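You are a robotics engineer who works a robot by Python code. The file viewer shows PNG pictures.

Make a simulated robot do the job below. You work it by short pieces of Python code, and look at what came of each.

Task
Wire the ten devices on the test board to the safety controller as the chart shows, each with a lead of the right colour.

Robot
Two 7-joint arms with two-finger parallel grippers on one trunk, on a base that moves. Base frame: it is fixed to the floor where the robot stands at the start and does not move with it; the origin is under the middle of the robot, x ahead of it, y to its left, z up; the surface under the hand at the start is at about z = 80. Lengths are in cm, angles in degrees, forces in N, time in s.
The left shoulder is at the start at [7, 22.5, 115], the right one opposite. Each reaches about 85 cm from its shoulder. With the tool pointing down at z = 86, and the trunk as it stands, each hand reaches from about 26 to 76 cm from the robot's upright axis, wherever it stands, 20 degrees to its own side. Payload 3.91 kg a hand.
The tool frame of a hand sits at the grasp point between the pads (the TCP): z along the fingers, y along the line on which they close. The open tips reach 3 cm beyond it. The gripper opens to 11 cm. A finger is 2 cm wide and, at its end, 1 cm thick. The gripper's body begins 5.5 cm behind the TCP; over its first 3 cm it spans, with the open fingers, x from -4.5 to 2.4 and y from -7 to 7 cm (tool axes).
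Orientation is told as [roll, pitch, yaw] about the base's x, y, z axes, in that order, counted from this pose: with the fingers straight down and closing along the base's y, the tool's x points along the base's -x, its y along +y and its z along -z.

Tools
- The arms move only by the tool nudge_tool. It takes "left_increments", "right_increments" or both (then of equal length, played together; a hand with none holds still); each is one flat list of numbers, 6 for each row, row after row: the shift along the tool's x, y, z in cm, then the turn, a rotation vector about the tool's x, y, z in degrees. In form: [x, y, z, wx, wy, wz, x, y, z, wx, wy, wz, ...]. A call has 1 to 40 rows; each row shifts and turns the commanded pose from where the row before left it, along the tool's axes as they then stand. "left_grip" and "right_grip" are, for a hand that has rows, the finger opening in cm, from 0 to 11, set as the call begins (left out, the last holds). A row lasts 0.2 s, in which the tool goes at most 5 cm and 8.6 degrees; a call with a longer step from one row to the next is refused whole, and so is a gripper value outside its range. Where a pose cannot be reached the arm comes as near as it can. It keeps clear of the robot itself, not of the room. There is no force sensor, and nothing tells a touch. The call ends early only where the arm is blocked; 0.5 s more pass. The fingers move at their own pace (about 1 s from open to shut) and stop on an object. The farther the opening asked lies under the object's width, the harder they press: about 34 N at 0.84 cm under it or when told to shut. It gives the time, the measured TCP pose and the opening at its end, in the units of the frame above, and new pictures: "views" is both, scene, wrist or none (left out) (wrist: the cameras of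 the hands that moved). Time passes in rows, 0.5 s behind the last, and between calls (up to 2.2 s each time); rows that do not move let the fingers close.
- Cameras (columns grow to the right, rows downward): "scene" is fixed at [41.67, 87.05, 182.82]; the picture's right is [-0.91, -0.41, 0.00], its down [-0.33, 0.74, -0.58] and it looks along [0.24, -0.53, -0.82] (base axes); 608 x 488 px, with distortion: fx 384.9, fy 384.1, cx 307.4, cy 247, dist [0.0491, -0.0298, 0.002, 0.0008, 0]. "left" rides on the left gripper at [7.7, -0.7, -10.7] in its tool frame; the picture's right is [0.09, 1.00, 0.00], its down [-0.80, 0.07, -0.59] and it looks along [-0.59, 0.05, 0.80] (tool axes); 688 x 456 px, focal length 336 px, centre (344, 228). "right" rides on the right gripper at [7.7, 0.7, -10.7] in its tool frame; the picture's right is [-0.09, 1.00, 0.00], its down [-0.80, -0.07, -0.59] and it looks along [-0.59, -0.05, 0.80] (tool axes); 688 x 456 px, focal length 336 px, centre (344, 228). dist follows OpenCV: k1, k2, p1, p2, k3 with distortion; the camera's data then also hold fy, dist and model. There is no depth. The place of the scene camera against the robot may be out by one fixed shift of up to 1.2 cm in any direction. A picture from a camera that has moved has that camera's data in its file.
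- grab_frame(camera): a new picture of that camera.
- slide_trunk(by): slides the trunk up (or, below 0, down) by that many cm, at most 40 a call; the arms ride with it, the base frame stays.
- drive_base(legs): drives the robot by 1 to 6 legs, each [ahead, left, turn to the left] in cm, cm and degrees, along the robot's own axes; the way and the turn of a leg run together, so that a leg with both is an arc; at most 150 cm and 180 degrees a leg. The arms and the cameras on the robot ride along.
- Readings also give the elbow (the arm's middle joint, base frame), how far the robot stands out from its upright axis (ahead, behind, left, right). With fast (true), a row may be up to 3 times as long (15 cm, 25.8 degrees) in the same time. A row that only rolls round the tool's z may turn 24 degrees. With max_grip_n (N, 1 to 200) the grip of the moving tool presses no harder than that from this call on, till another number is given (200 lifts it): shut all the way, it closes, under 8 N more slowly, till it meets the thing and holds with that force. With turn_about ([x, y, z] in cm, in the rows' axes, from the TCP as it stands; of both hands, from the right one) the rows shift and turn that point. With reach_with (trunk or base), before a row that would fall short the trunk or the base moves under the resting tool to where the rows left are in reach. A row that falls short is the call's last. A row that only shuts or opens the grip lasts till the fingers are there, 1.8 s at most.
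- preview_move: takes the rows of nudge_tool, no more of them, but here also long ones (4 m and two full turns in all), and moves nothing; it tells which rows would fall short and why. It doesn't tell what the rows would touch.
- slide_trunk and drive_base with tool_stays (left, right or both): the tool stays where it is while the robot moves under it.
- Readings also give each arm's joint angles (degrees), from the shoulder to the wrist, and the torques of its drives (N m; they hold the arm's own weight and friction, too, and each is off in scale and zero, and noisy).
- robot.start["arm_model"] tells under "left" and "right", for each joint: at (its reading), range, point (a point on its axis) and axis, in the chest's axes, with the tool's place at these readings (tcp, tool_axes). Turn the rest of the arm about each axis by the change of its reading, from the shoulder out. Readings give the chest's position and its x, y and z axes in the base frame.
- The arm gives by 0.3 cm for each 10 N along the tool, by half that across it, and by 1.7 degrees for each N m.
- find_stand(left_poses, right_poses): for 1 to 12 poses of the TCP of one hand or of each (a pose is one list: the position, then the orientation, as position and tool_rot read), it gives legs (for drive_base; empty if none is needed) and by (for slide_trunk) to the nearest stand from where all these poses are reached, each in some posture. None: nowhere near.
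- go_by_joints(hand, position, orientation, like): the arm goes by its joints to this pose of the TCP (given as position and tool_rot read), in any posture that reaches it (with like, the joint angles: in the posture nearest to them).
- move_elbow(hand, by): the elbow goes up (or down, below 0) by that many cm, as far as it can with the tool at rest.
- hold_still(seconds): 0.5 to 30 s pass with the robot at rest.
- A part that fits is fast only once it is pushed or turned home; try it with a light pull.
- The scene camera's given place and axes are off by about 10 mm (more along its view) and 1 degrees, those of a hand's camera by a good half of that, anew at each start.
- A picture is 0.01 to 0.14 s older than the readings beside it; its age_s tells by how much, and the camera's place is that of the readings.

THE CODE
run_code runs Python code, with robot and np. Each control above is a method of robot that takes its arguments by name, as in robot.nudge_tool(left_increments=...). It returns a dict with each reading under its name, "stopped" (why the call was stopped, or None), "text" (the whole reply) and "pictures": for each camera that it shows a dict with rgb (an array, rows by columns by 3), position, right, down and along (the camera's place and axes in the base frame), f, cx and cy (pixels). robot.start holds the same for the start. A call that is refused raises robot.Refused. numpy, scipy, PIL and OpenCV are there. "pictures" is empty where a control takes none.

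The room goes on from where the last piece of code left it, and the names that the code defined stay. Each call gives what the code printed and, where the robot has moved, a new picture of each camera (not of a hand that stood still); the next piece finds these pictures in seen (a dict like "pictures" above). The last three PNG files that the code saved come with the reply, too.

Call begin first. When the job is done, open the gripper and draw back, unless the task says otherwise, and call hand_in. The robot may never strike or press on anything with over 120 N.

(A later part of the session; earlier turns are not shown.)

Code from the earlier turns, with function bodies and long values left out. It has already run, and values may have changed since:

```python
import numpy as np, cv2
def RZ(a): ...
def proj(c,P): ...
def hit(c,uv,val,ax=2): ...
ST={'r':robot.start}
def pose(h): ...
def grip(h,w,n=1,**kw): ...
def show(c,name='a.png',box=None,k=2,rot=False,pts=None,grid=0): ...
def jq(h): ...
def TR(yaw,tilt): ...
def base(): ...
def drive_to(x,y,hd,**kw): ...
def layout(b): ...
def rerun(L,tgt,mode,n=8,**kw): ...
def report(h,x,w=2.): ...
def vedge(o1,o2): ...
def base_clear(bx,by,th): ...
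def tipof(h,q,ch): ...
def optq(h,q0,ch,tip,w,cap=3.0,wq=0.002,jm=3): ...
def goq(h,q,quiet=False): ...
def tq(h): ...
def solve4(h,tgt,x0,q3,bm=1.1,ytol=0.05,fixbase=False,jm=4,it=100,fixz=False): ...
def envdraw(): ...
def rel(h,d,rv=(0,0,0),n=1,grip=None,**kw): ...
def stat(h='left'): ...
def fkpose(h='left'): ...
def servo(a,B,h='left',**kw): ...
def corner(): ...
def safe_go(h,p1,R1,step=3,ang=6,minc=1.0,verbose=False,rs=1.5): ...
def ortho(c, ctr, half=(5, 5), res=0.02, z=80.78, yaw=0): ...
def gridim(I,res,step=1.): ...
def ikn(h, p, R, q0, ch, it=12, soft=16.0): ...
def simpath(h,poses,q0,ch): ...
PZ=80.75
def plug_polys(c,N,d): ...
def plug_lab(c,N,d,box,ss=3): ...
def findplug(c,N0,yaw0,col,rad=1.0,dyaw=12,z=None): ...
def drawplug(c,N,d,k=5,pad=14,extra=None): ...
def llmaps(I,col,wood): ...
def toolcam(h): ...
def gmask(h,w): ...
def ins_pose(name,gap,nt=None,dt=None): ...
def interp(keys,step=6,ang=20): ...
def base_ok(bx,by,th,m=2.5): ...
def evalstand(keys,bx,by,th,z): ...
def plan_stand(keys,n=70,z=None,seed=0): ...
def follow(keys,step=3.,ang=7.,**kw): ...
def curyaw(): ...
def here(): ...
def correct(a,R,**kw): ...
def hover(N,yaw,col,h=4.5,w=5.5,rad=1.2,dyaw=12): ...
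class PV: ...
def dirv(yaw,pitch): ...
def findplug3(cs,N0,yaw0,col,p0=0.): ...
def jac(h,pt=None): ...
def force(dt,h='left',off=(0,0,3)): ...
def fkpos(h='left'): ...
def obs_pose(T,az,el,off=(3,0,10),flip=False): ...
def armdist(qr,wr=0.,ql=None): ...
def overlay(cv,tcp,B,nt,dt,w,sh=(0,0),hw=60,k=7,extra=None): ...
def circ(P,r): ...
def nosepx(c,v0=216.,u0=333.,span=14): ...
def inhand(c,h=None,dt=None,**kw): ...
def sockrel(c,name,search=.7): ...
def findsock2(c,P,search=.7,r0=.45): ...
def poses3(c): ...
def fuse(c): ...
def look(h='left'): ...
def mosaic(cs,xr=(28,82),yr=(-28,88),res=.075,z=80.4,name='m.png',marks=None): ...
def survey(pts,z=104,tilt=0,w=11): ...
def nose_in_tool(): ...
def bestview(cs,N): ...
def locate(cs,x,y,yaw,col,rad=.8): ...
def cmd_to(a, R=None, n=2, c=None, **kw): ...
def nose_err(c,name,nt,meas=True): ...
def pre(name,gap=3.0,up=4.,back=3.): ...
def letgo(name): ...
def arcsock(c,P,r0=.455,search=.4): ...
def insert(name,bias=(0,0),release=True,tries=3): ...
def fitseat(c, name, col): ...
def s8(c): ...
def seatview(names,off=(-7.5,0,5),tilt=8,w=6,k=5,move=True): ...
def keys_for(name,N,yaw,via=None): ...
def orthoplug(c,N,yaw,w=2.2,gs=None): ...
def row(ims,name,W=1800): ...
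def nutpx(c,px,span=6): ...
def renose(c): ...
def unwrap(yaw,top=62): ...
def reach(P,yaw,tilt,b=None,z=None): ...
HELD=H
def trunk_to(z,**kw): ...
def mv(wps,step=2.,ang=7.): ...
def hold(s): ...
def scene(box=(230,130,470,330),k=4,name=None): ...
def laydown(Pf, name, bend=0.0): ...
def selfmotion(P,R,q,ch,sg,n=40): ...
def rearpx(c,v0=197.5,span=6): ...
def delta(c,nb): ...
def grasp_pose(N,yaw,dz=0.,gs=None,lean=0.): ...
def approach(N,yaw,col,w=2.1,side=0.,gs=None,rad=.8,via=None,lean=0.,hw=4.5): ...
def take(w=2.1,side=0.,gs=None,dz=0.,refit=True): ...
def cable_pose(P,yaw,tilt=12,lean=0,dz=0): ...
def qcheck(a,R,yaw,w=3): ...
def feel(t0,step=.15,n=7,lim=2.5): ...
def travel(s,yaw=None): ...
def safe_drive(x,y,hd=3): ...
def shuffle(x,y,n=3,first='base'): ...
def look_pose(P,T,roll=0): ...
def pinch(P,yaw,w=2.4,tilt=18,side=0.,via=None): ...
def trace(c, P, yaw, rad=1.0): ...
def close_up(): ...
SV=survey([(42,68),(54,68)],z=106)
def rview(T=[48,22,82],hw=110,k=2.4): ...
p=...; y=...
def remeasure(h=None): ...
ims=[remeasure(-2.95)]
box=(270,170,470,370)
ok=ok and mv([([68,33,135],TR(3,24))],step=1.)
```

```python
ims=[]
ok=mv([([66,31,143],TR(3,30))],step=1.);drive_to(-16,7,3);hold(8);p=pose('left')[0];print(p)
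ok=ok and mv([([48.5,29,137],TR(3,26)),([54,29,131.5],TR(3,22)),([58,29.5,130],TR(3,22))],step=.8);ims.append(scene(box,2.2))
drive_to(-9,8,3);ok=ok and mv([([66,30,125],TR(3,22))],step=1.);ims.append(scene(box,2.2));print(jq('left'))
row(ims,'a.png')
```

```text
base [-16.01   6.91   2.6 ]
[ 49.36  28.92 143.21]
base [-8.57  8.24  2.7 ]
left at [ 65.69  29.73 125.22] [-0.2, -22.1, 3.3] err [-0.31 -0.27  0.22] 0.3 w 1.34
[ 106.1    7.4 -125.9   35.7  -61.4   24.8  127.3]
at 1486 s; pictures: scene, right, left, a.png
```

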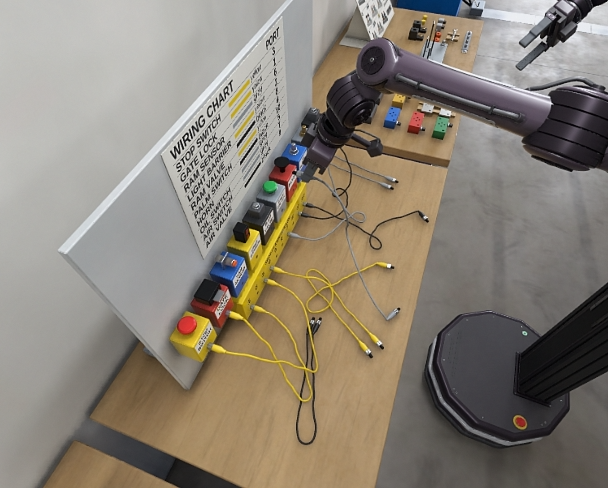

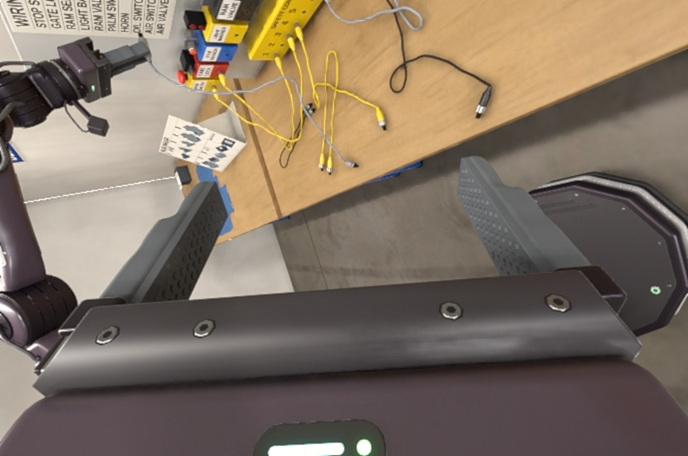

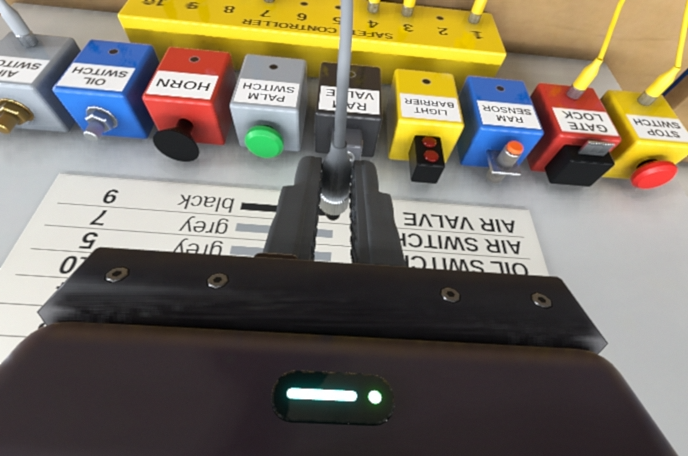

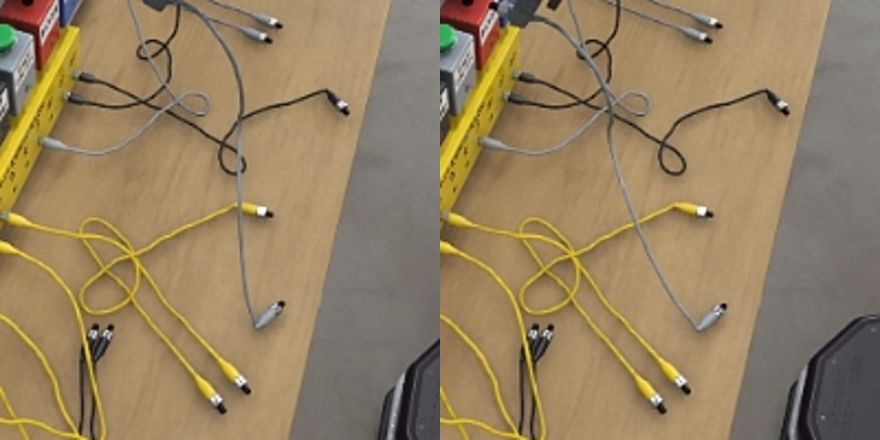

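```python
ims=[]
mv([([62,30,125],TR(3,22))],step=1.5);drive_to(1,8,3);ok=mv([([73,30,129],TR(3,22))],step=.8);ims.append(scene(box,2.2))
ok=ok and mv([([69,30,114],TR(3,22))],step=1.2);ims.append(scene(box,2.2))
ok=ok and mv([([60,30,103],TR(3,22))],step=1.5);drive_to(8,7,3);ok=ok and mv([([66,30,99],TR(3,22))],step=1.5);ims.append(scene(box,2.2))
drive_to(21,5,3,tool_stays='left');print(pose('left')[0],jq('left'))
if ok and base()[0]>18 and jq('left')[2]<-60 and pre('P5'): print(insert('P5'));ims+=HELD['ims'][1:]
row(ims,'a.png',W=1900)
```

```text
base [1.01 8.04 2.7 ]
base [8.07 6.94 2.6 ]
base [21.04  5.02  2.7 ]
[65.74 30.2  98.95] [  86.9   52.  -126.5  108.8  -37.6  -30.5  137.2]
e1 [ 2.94  0.17 -0.07] True pitch 0.5
e2 [ 1.99 -0.08 -0.02] True 0.5
e3 [0.68 0.01 0.06] (np.float64(0.004), 60)
 touch [-1.9 -0.5  0.2] 0.22
 half [-6.1 -1.1  1. ] 0.57
 home [-14.2  -1.4   1. ] 1.05
 more [-16.9  -1.8   1.7] 1.12
 slack [-4.5 -0.6 -1.8] 1.22
 pull [ 2.1  0.3 -4.3] 1.2
 pull [ 4.6 -0.1 -4. ] 1.22
 press [-17.3  -1.4   4.1] 1.13 rest [-0.8  0.2 -0.1] 1.18 OK
True
at 1518 s; pictures: scene, right, left, a.png
```

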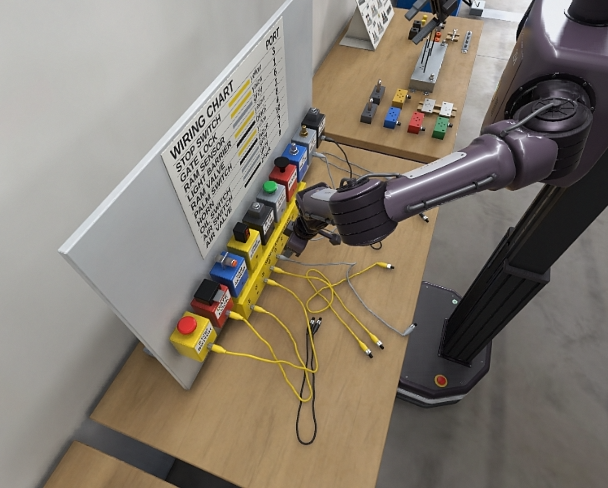

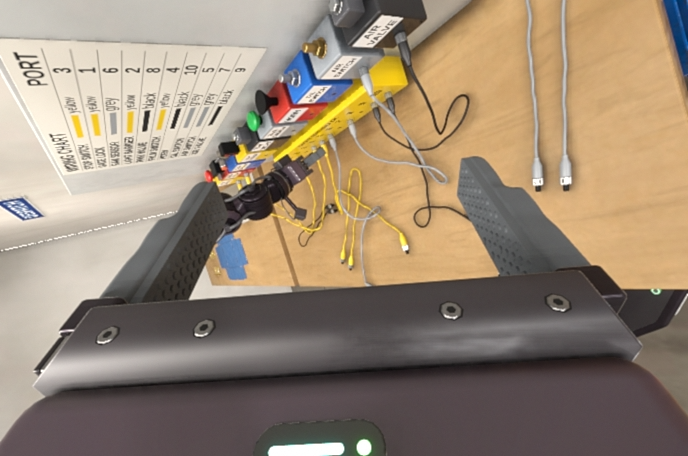

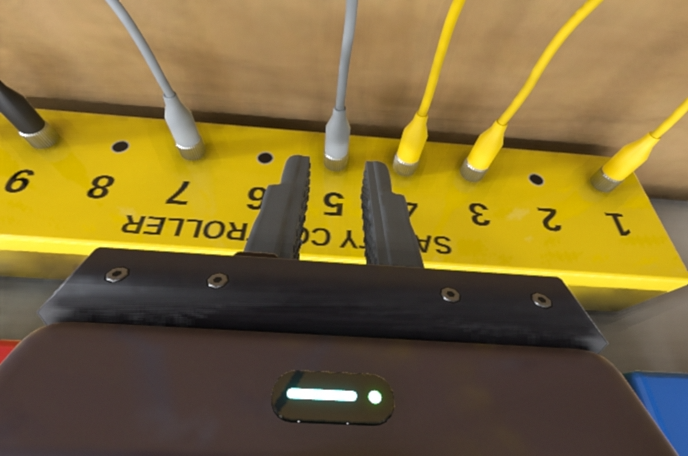

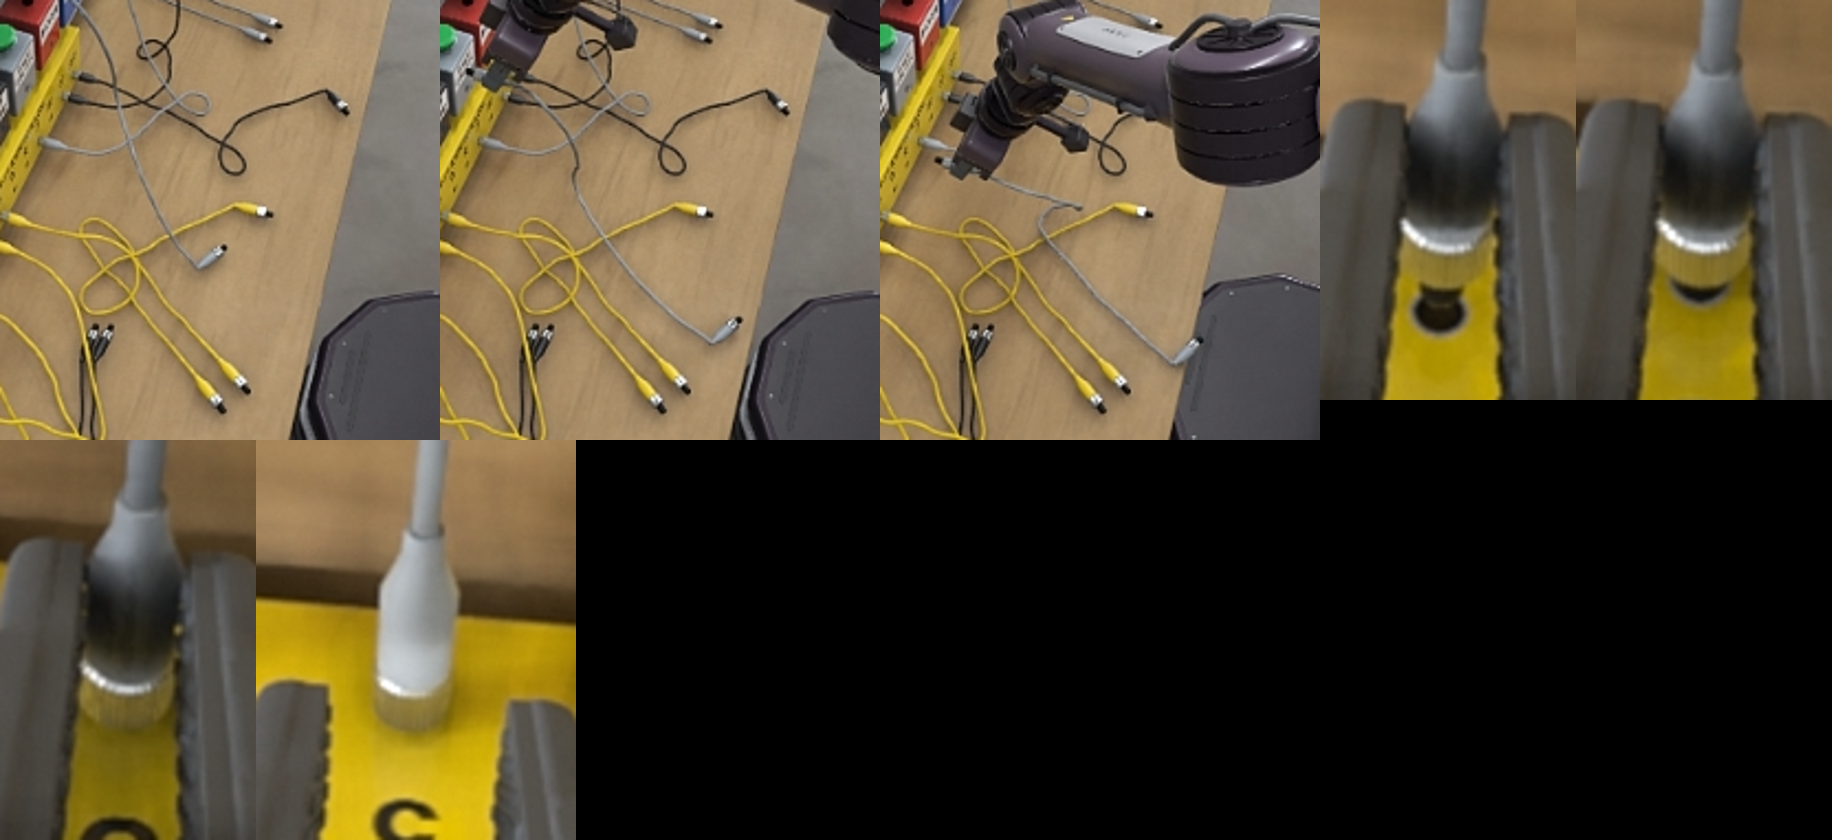

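```python
travel([0,-4,14,3,140]);SV=survey([(38,36),(54,40)],z=101);mosaic(SV,xr=(28,72),yr=(8,78),res=.055)
```

```text
base [-4.39 13.88  2.7 ]
at 1528 s; pictures: scene, right, left, m.png
```

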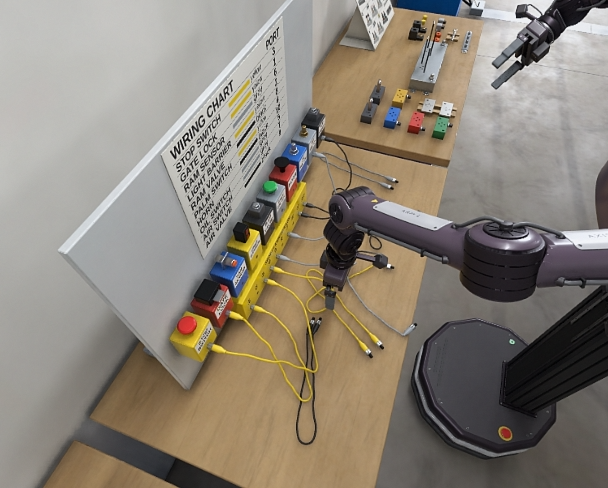

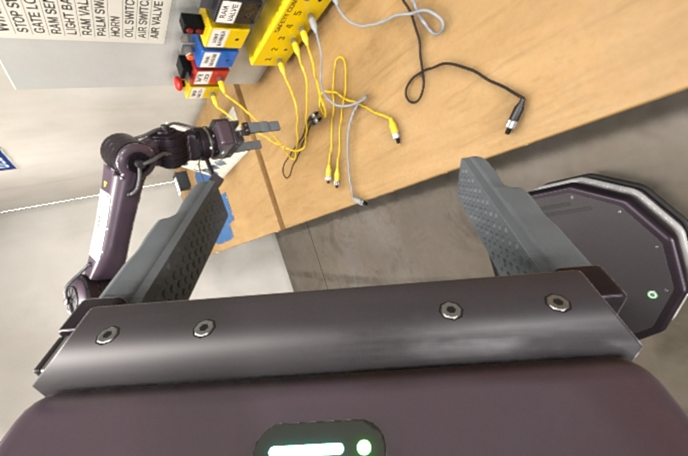

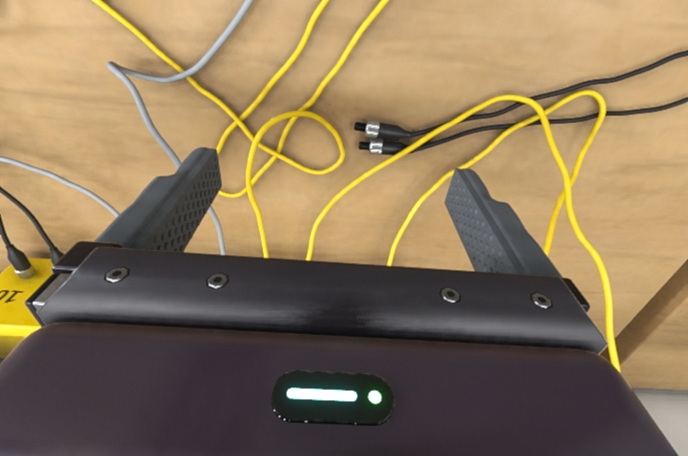

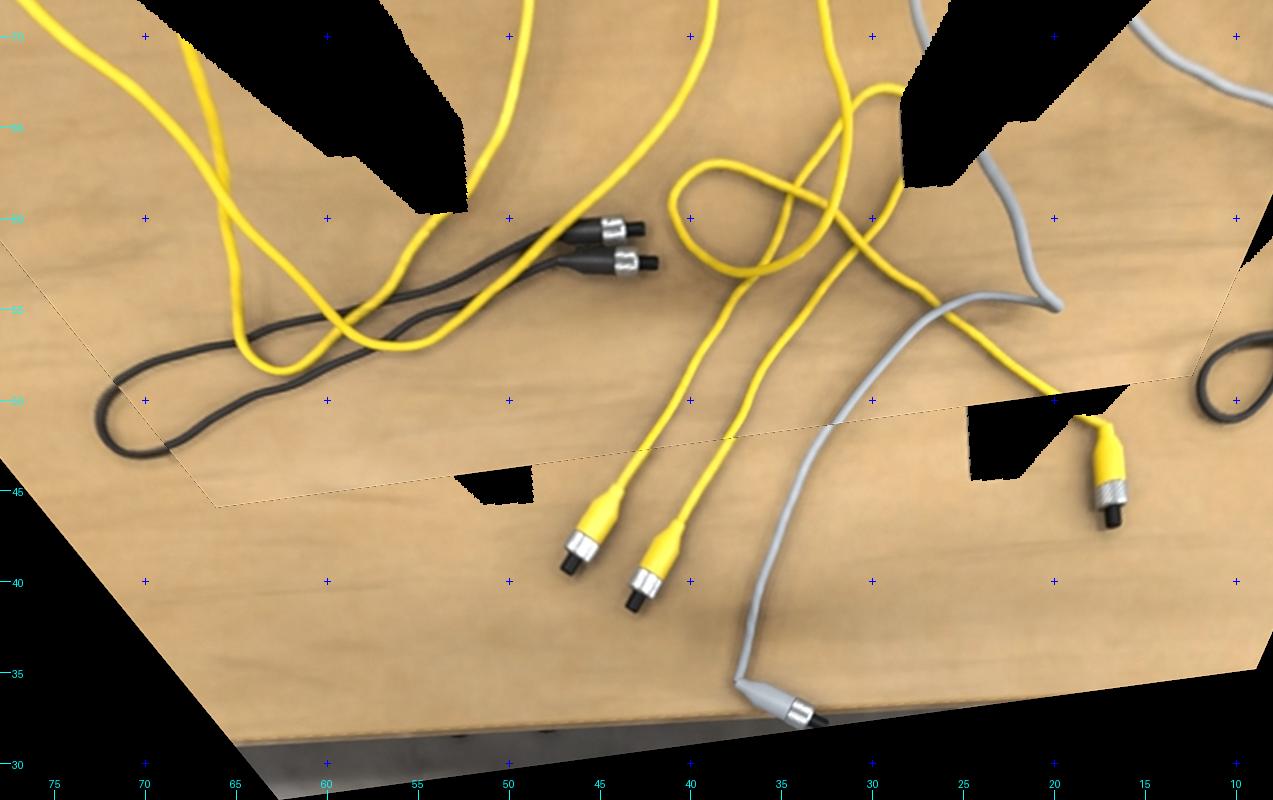

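```python
approach(np.array([32.2,32.4,PZ]),-116,'G',w=2.4,rad=.5);row(HELD['ims']+[show(HELD['c'],None,box=(260,60,420,220),k=3)],'a.png')
```

```text
plug [31.21 33.28 80.75] -131.6 score 1.61 [(11.2, 'body', 'table')]
at 1534 s; pictures: scene, left, a.png
```

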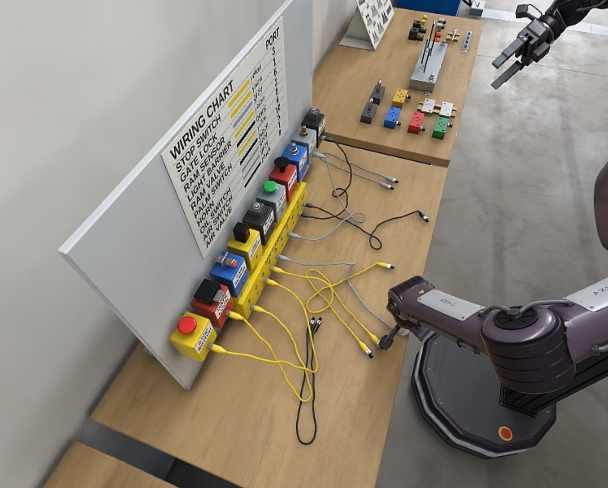

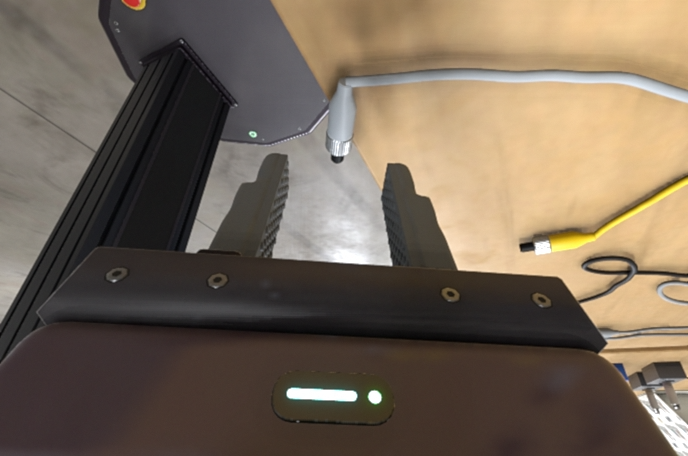

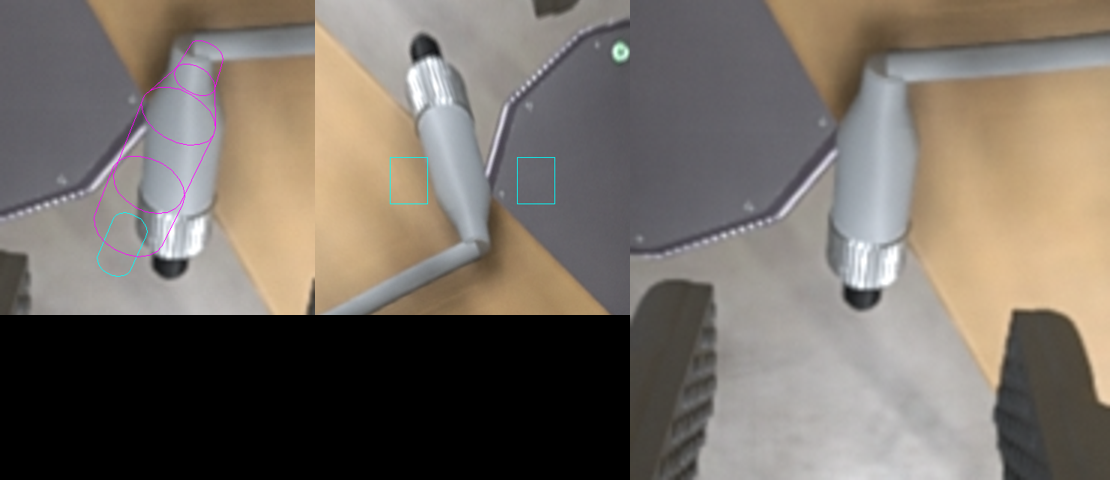

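```python
c=HELD['c'];px,s_=nosepx(c,v0=163,u0=337-4.2,span=8);print(px,s_)
Nn=hit(c,(337.0,163.0),80.7+.33);Tt=hit(c,(344.3,82.7),80.7);d=(Nn-Tt)[:2];print(Nn,Tt,np.linalg.norm(d),np.degrees(np.arctan2(d[1],d[0])))
N=np.r_[Nn[:2],PZ];yw=np.degrees(np.arctan2(d[1],d[0]));drawplug(c,N,RZ(yw)[:,0]).save('a.png')
```

```text
[336.12 162.84] 93.36882352941117
[32.27 32.69 81.03] [34.58 37.45 80.7 ] 5.288034494069897 -115.9232443872066
at 1534 s; pictures: a.png
```

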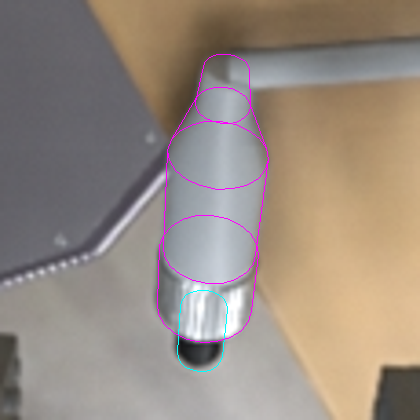

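```python
HELD.update(N=N,yaw=yw,ims=[]);ok=take(w=2.4,refit=False);ims=HELD['ims'];box=(270,150,440,330)
if ok:
    p,y=here();ok=follow([(p,y),(p+[5,-1,14],y),([44,32,108],-30),([44,32,109],3)],step=2.5)
if ok:
    drive_to(12,-12,3);print(pose('left')[0]);ims.append(scene(box,2.2))
    if pre('D8',up=2,back=4): print(jq('left'));print(insert('D8'));ims+=HELD['ims'][1:]
row(ims,'a.png',W=1900)
```

```text
down: dz 0.14 F [-0.4 -0.3 -0.4]
width 1.37 1.37 h -2.95 nose [-2.95  0.15  4.38] [332.8 217.9] 74
base [ 12.55 -11.79   2.7 ]
[ 60.47   6.02 109.1 ]
[  80.3   31.4 -101.3   81.4  -57.3  -22.5  136.8]
e1 [3.11 0.01 0.02] True pitch -0.6
e2 [ 2.06  0.05 -0.04] True -0.6
e3 [ 0.62 -0.02 -0.01] (np.float64(0.004), 60)
 touch [-0.3  0.2 -1.3] 0.23
 half [-4.9 -0.2 -0.1] 0.63
 home [-15.6  -1.9  -0.8] 1.16
 slack [-3.8 -0.7 -1.7] 1.18
 pull [ 3.1  0.3 -1.2] 1.2
 press [-15.1  -1.8  -0.6] 1.17 rest [-3.2 -0.6 -0.4] 1.16 OK
True
at 1561 s; pictures: scene, right, left, a.png
```

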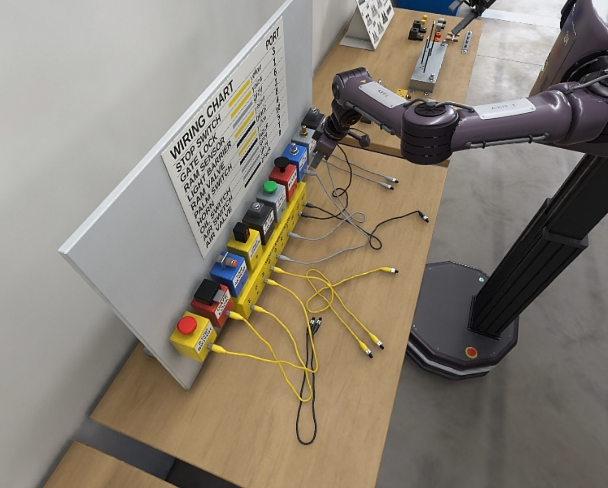

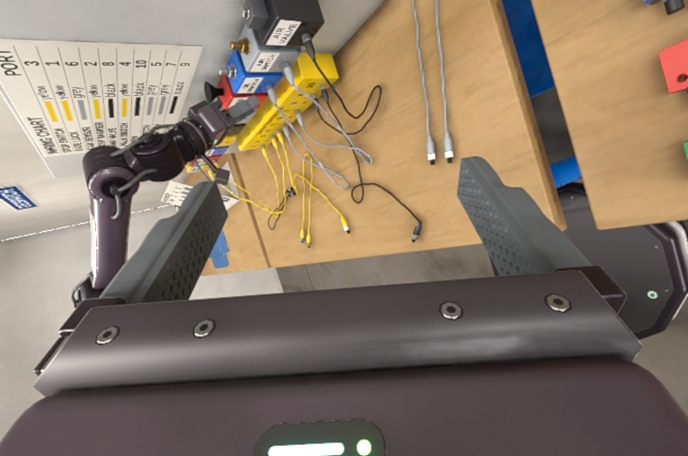

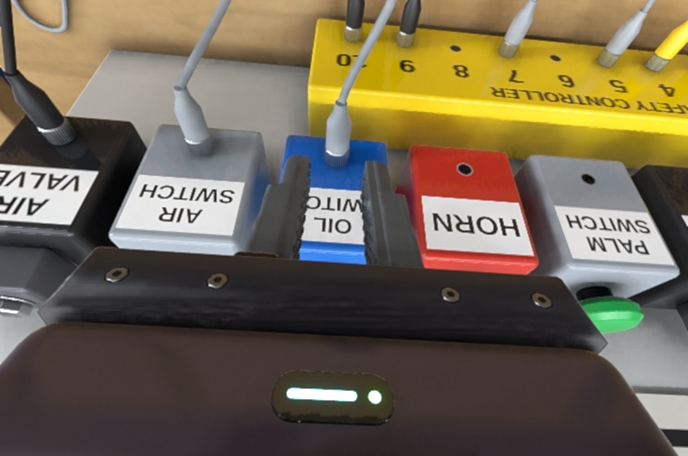

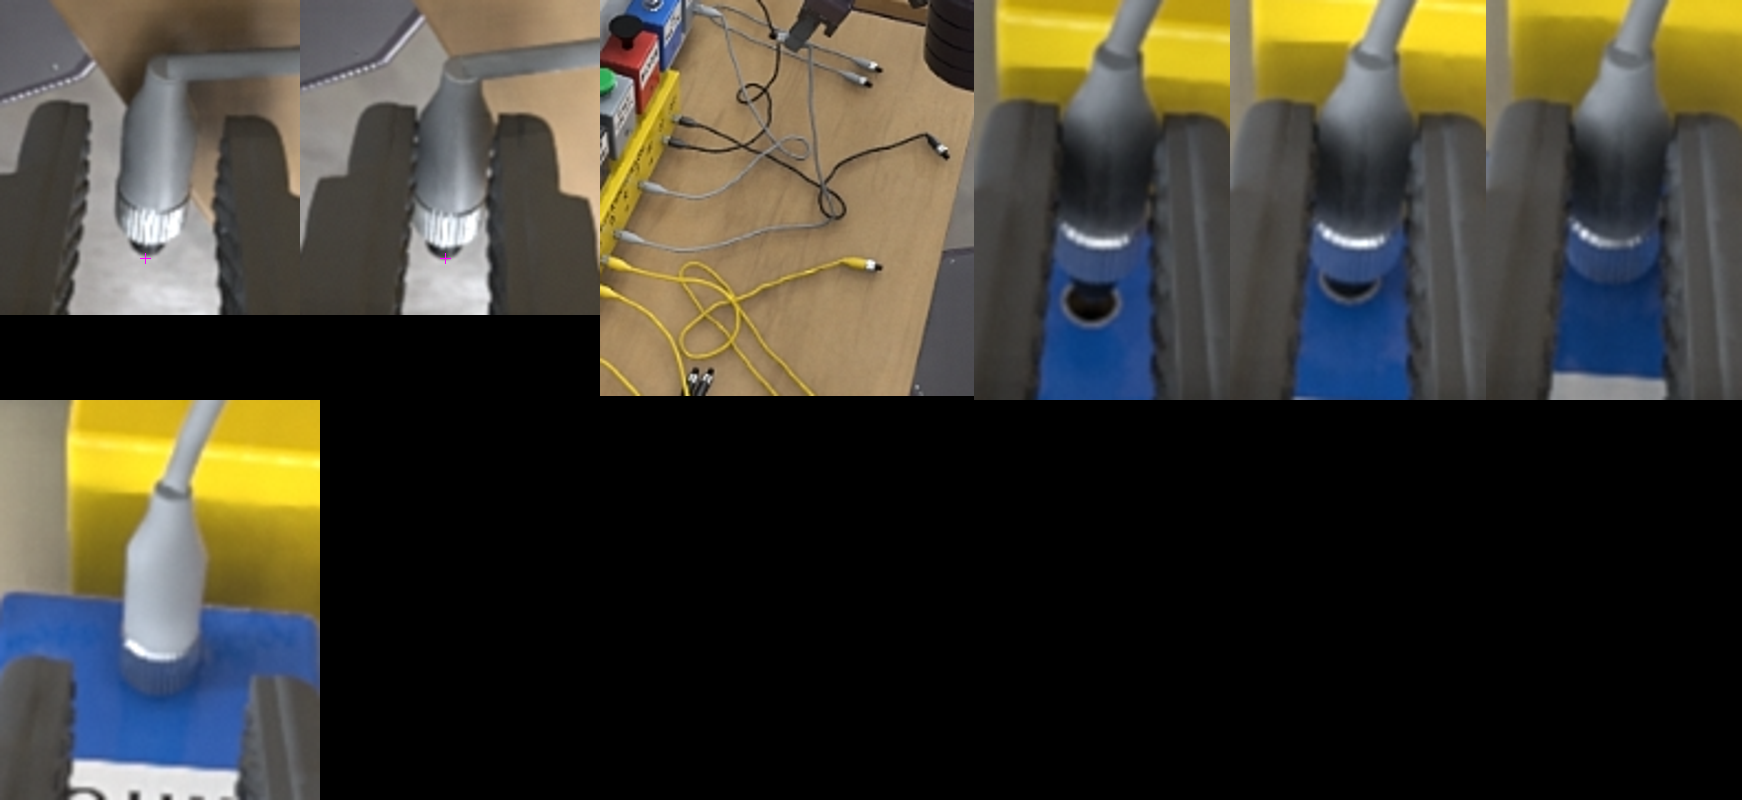

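```python
p,y=here();follow([(p,y),(p+[-8,4,2],3)])
travel([0,3,48,3,143]);SV=survey([(46,66)],z=103);c=SV[0]
Pa=trace(c,[49.4,64.8],-62);print(Pa,trace(c,[48.2,67],-60),trace(c,[50.5,62.5],-62));mosaic(SV,xr=(38,66),yr=(38,80),res=.045,marks=[Pa])
```

```text
base [ 2.92 48.26  2.8 ]
[49.8  65.01 80.25] [48.49 67.17 80.25] [51.05 62.79 80.25]
at 1571 s; pictures: scene, right, left, m.png
```

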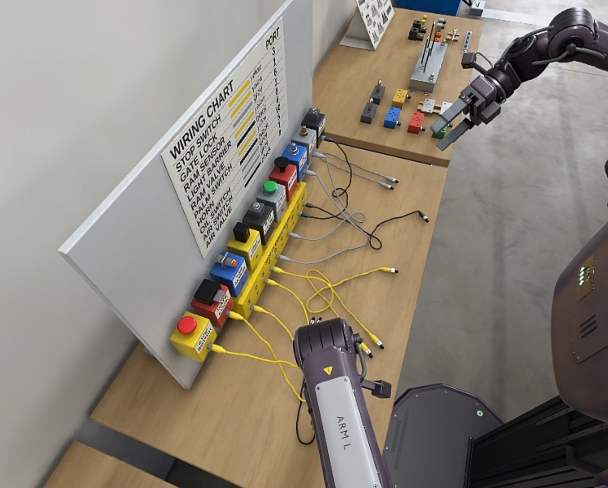

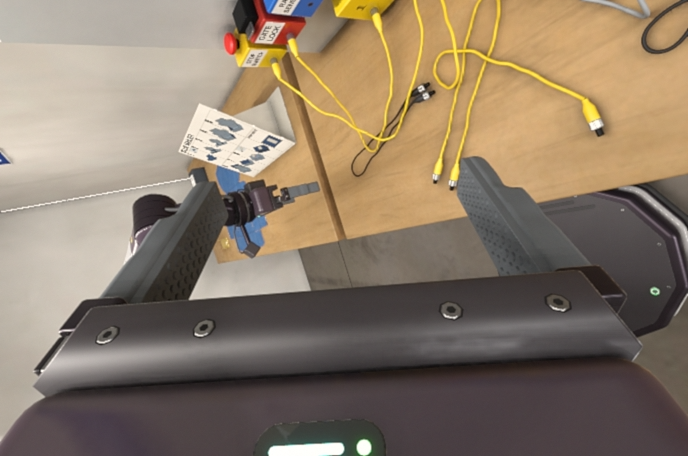

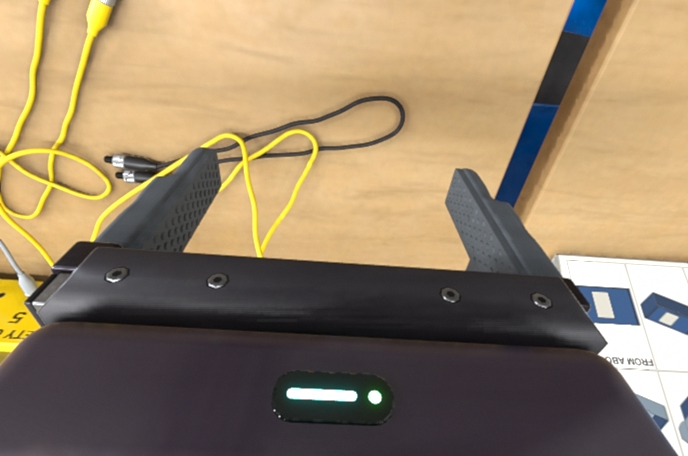

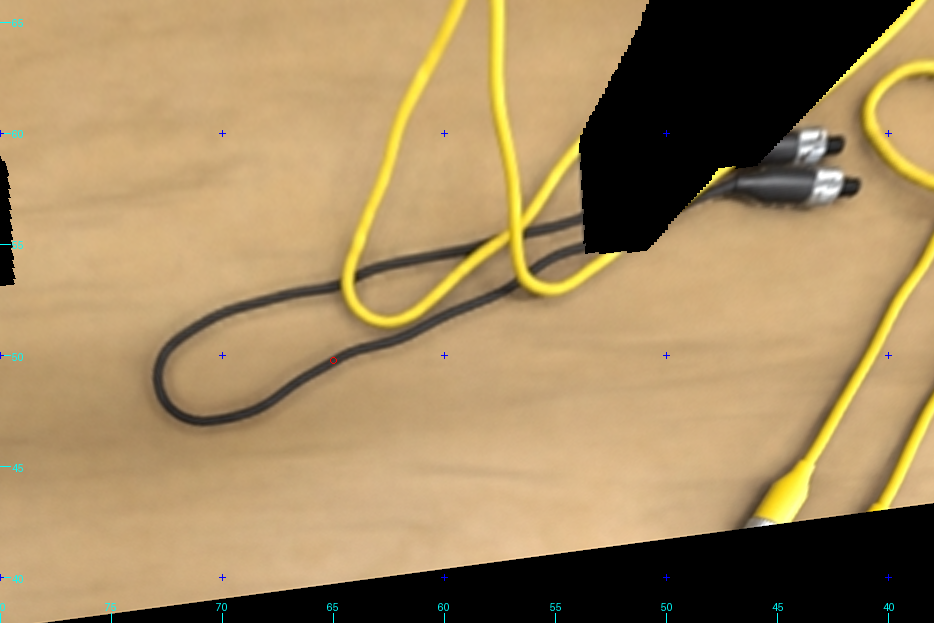

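```python
Pa=trace(c,[49.2,66],-59);ok,ims=pinch(Pa,-59,w=2.3,tilt=18)
if ok:
    p,B=pose('left');ok=mv([([42,79,87],B)],step=1.);ims.append(rview([50,66,82],95))
    ok=ok and mv([([41,81,100],B)],step=1.);ims.append(rview([50,66,82],95))
    ok=ok and mv([([41,80,112],B)],step=1.);ims.append(rview([50,66,82],95));print(ST['r']['left_width'],jq('left'))
row(ims[2:],'a.png')
```

```text
z 83.37 [-0.5  0.4  1.7]
  z 83.15 [-0.2  0.5  1.7]
  z 83.15 [-1.   1.1  5.9]
pinch dz -0.24
width 0.35 0.35
0.35 [  93.3   84.5 -104.7  121.5  -63.9    2.1   63.9]
at 1592 s; pictures: scene, left, a.png
```

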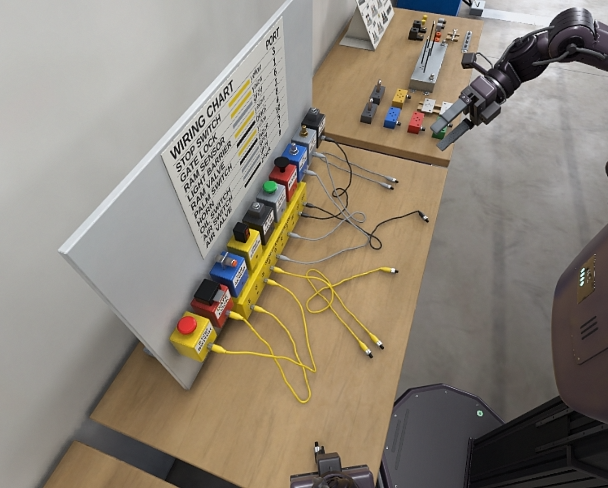

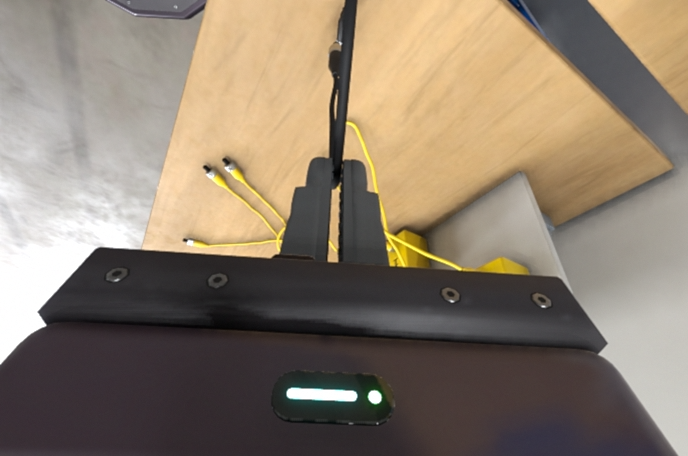

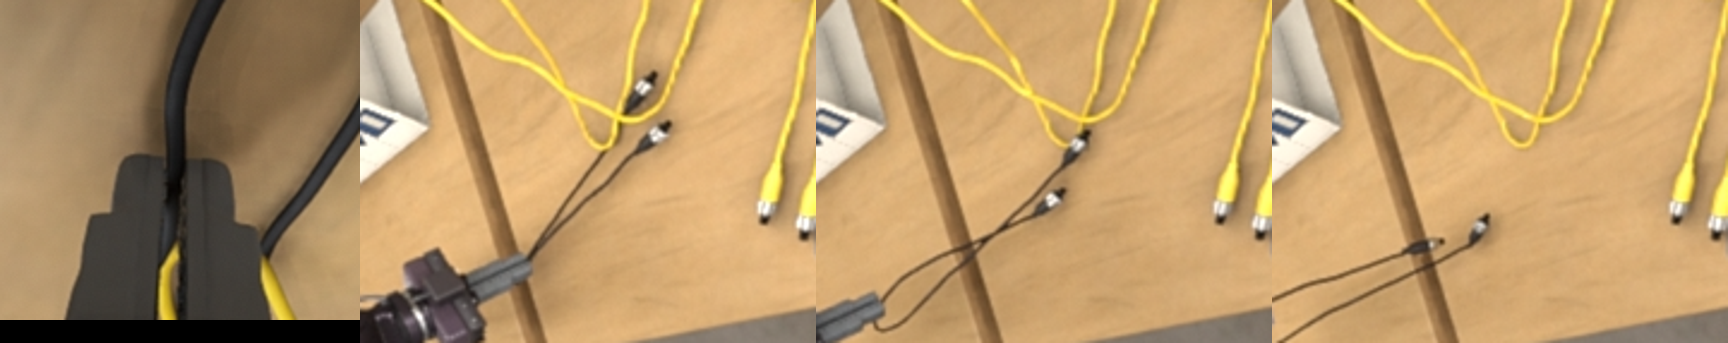

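```python
ims=[]
a,R=cable_pose([63,79],-155,15,dz=1.0);print(qcheck(a,R,-155))
ok=mv([([47,78,108],TR(-110,18)),([56,79,97],TR(-150,15)),([62,79,89],R),(a,R)],step=1.);ims.append(rview([50,70,82],95))
if ok:
    grip('left',1.2);grip('left',2.5);rel('left',[0,0,6],n=3);follow([here(),([54,76,102],-80),([50,72,106],3)],step=4)
    SV=survey([(44,72),(54,72)],z=104);ims.append(mosaic(SV,xr=(32,74),yr=(48,88),res=.06,name=None))
row(ims,'a.png')
```

```text
(array([  59.,    4., -147.,    2.,   -1.,   70.,   12.]), np.float64(14.74), 0, [(5.8, 'body', 'dev'), (7.6, 'j6', 'dev')])
PREVIEW left hand would fall short: row 29, 30, 31, 32, 33, 34, 35, 36, 37, 38 (row 29: joint 3 at its end (1 is at the shoulder); short by 1.1 cm and 1.0 degrees; the last pose is in reach with the trunk moved by -25.0 cm; with reach_with the robot looks for a place from which the rows are in reach)
at 1595 s; pictures: scene, a.png
```

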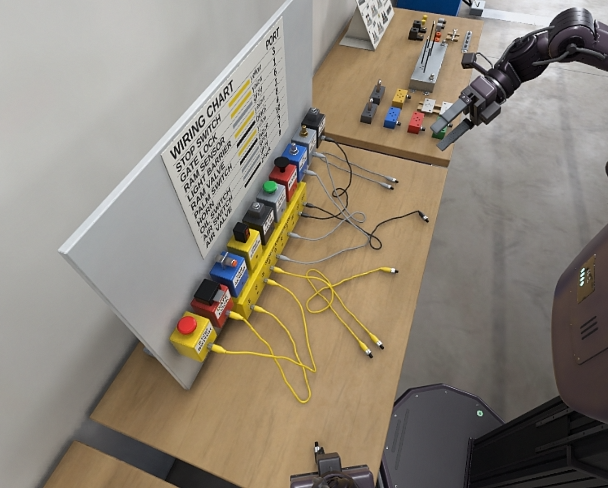

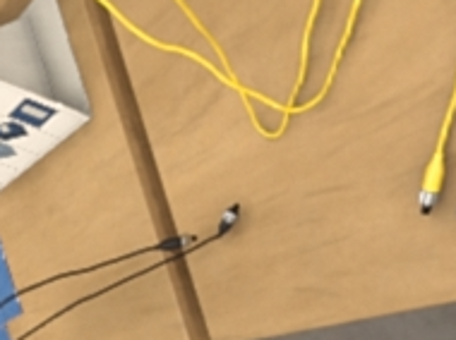

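```python
ims=[]
ok=mv([([42,78,112],TR(-100,15))],step=1.);trunk_to(136);drive_to(15,49,3);print(pose('left')[0],qcheck(a,R,-155));ims.append(rview([50,70,82],95))
ok=ok and mv([([58,79,97],TR(-150,15)),([62,79,89],R),(a,R)],step=1.);ims.append(rview([50,70,82],95))
if ok:
    grip('left',1.2);grip('left',2.5);rel('left',[0,0,6],n=3);follow([here(),([54,76,102],-80),([50,72,104],3)],step=4)
    SV=survey([(46,72),(56,72)],z=103);ims.append(mosaic(SV,xr=(32,74),yr=(48,88),res=.06,name=None))
row(ims,'a.png')
```

```text
base [15.   49.33  3.  ]
[ 54.16  78.71 104.41] (array([  73.,   29., -118.,   54.,  -62.,   20.,  -40.]), np.float64(0.01), 22, [(5.8, 'j5', 'dev'), (6.9, 'body', 'dev')])
at 1621 s; pictures: scene, right, left, a.png
```

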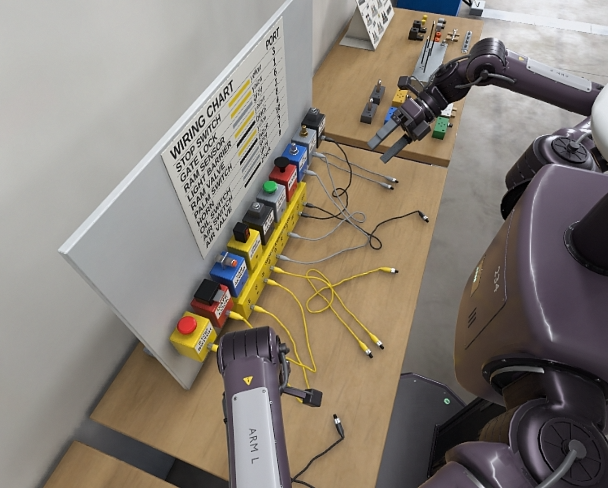

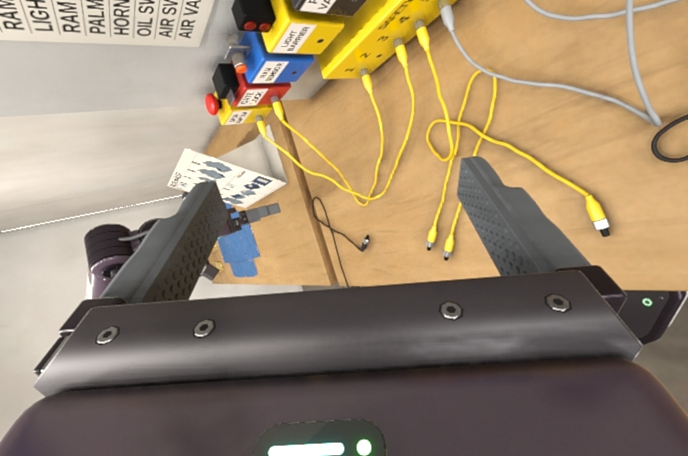

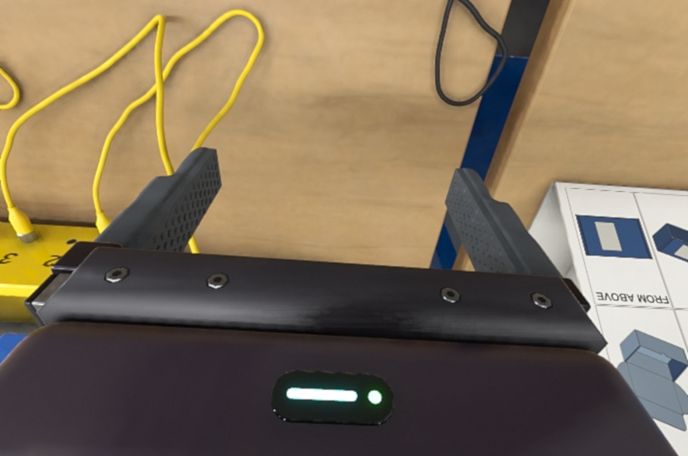

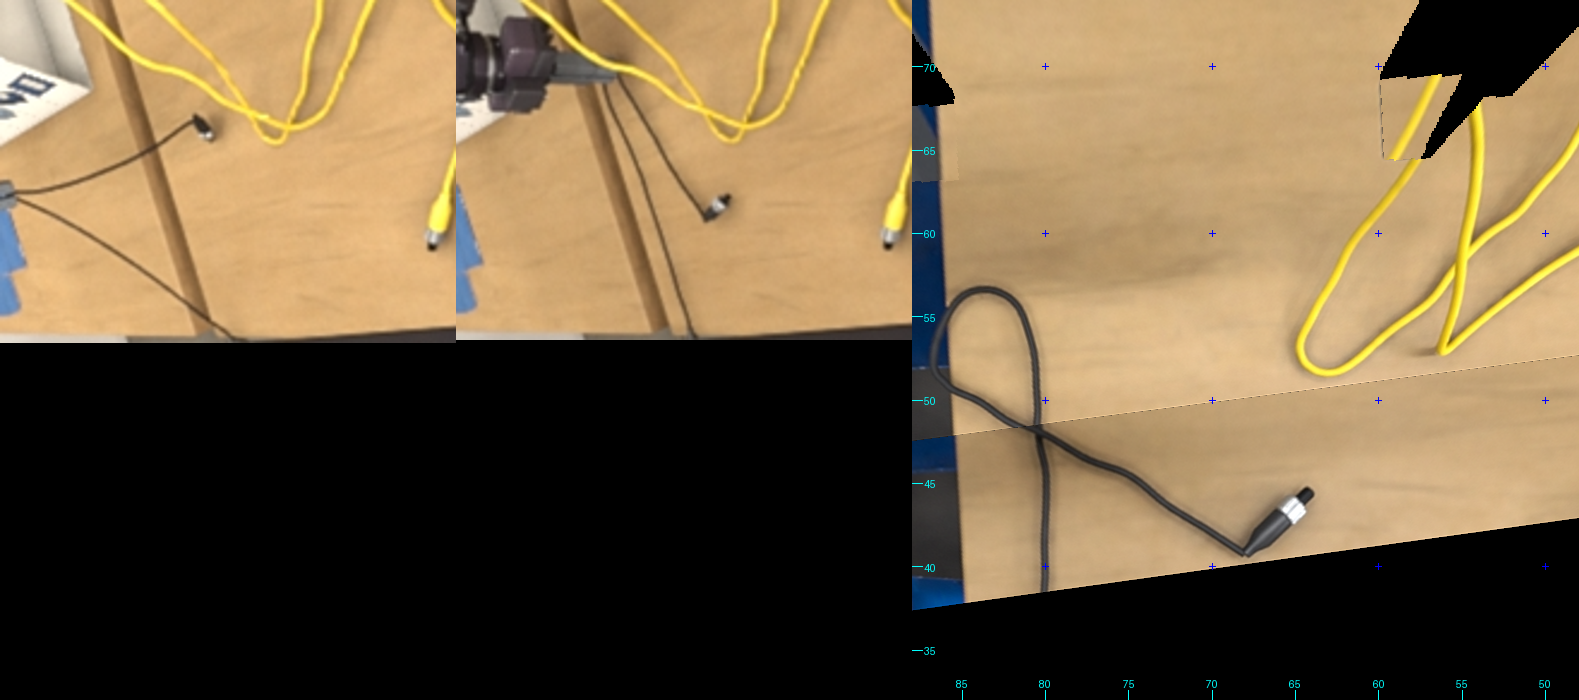

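```python
N,yw,_=locate(SV,44.6,63.9,-45,'K');ok=approach(N,yw,'K') and HELD['s']>.8 and take();ims=HELD['ims']
if ok:
    p,y=here();print(follow([(p,y),([52,70,100],-20),([60,70,116],3)],step=1.5));ims.append(scene((230,300,430,488),2.2))
row(ims,'a.png')
```

```text
K [44.53 64.13 80.75] -46.5 1.37
plug [44.52 64.35 80.75] -46.7 score 1.44 [(11.5, 'body', 'table')]
refit [ 0.02 -0.14  0.  ] -0.3 1.34
down: dz -0.02 F [-1.1  1.7  4.4]
width 1.36 1.36 h -2.88 nose [-2.8   0.15  4.24] [332.9 217.1] 149
True
at 1636 s; pictures: scene, left, a.png
```

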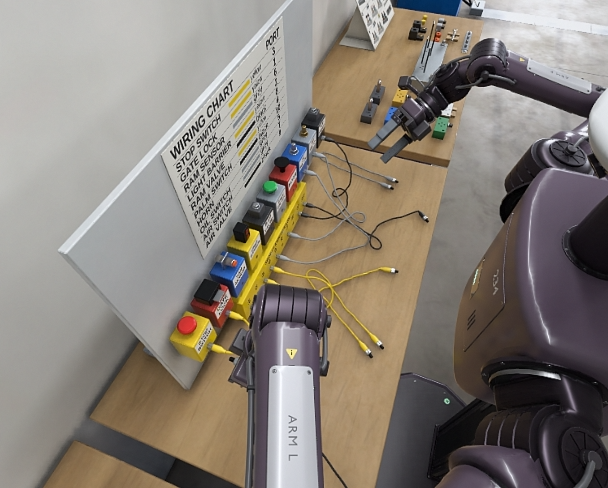

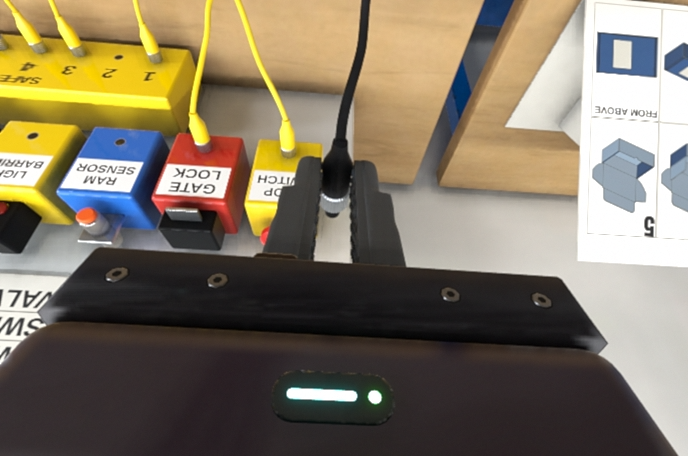

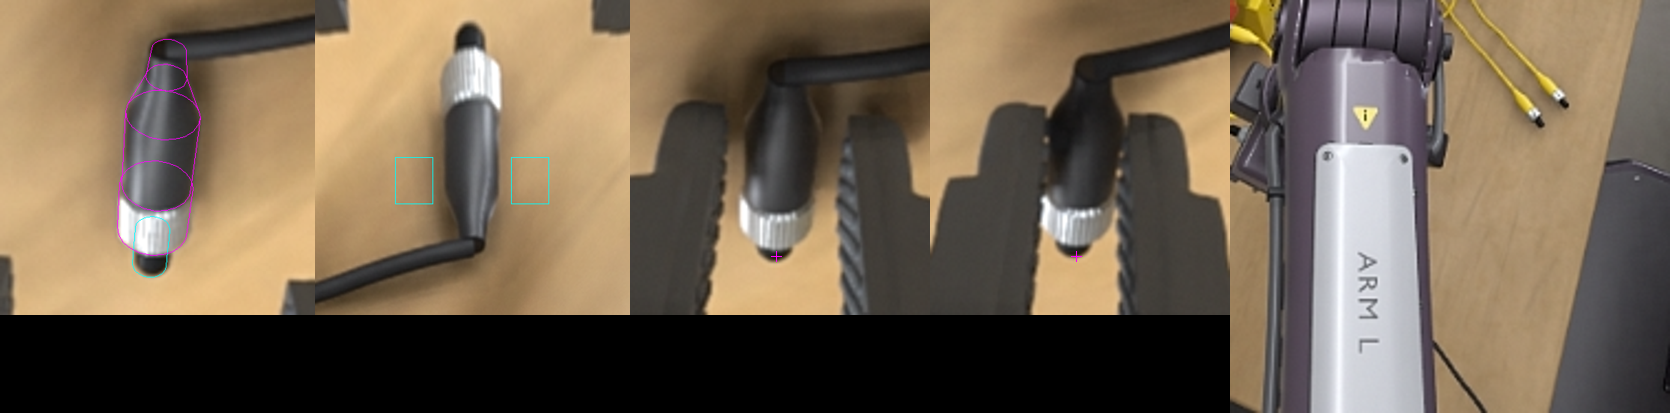

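```python
ims=[];box=(270,170,470,370)
trunk_to(143);drive_to(4,50,3);ok=mv([([60,70,132],TR(3,24)),([62,70,148],TR(3,32))],step=1.);hold(2);ims.append(rview([50,70,86],110))
if ok:
    drive_to(-9,50,3);drive_to(-9,10,3);hold(8);print(pose('left')[0])
    ok=mv([([51,29,143],TR(3,30))],step=1.);hold(4);ims.append(scene(box,2.2))
    ok=ok and mv([([52,29,137],TR(3,26)),([57,29,132],TR(3,22)),([60,28,131],TR(3,22))],step=.8);ims.append(scene(box,2.2));print(jq('left'))
row(ims,'a.png',W=1900)
```

```text
base [ 3.82 50.    3.4 ]
base [-8.21 49.54  3.1 ]
base [-9.37 10.27  3.4 ]
[ 48.55  30.91 148.1 ]
[ 118.1   12.  -124.1   57.6  -63.9   21.8  138.9]
at 1676 s; pictures: scene, right, left, a.png
```

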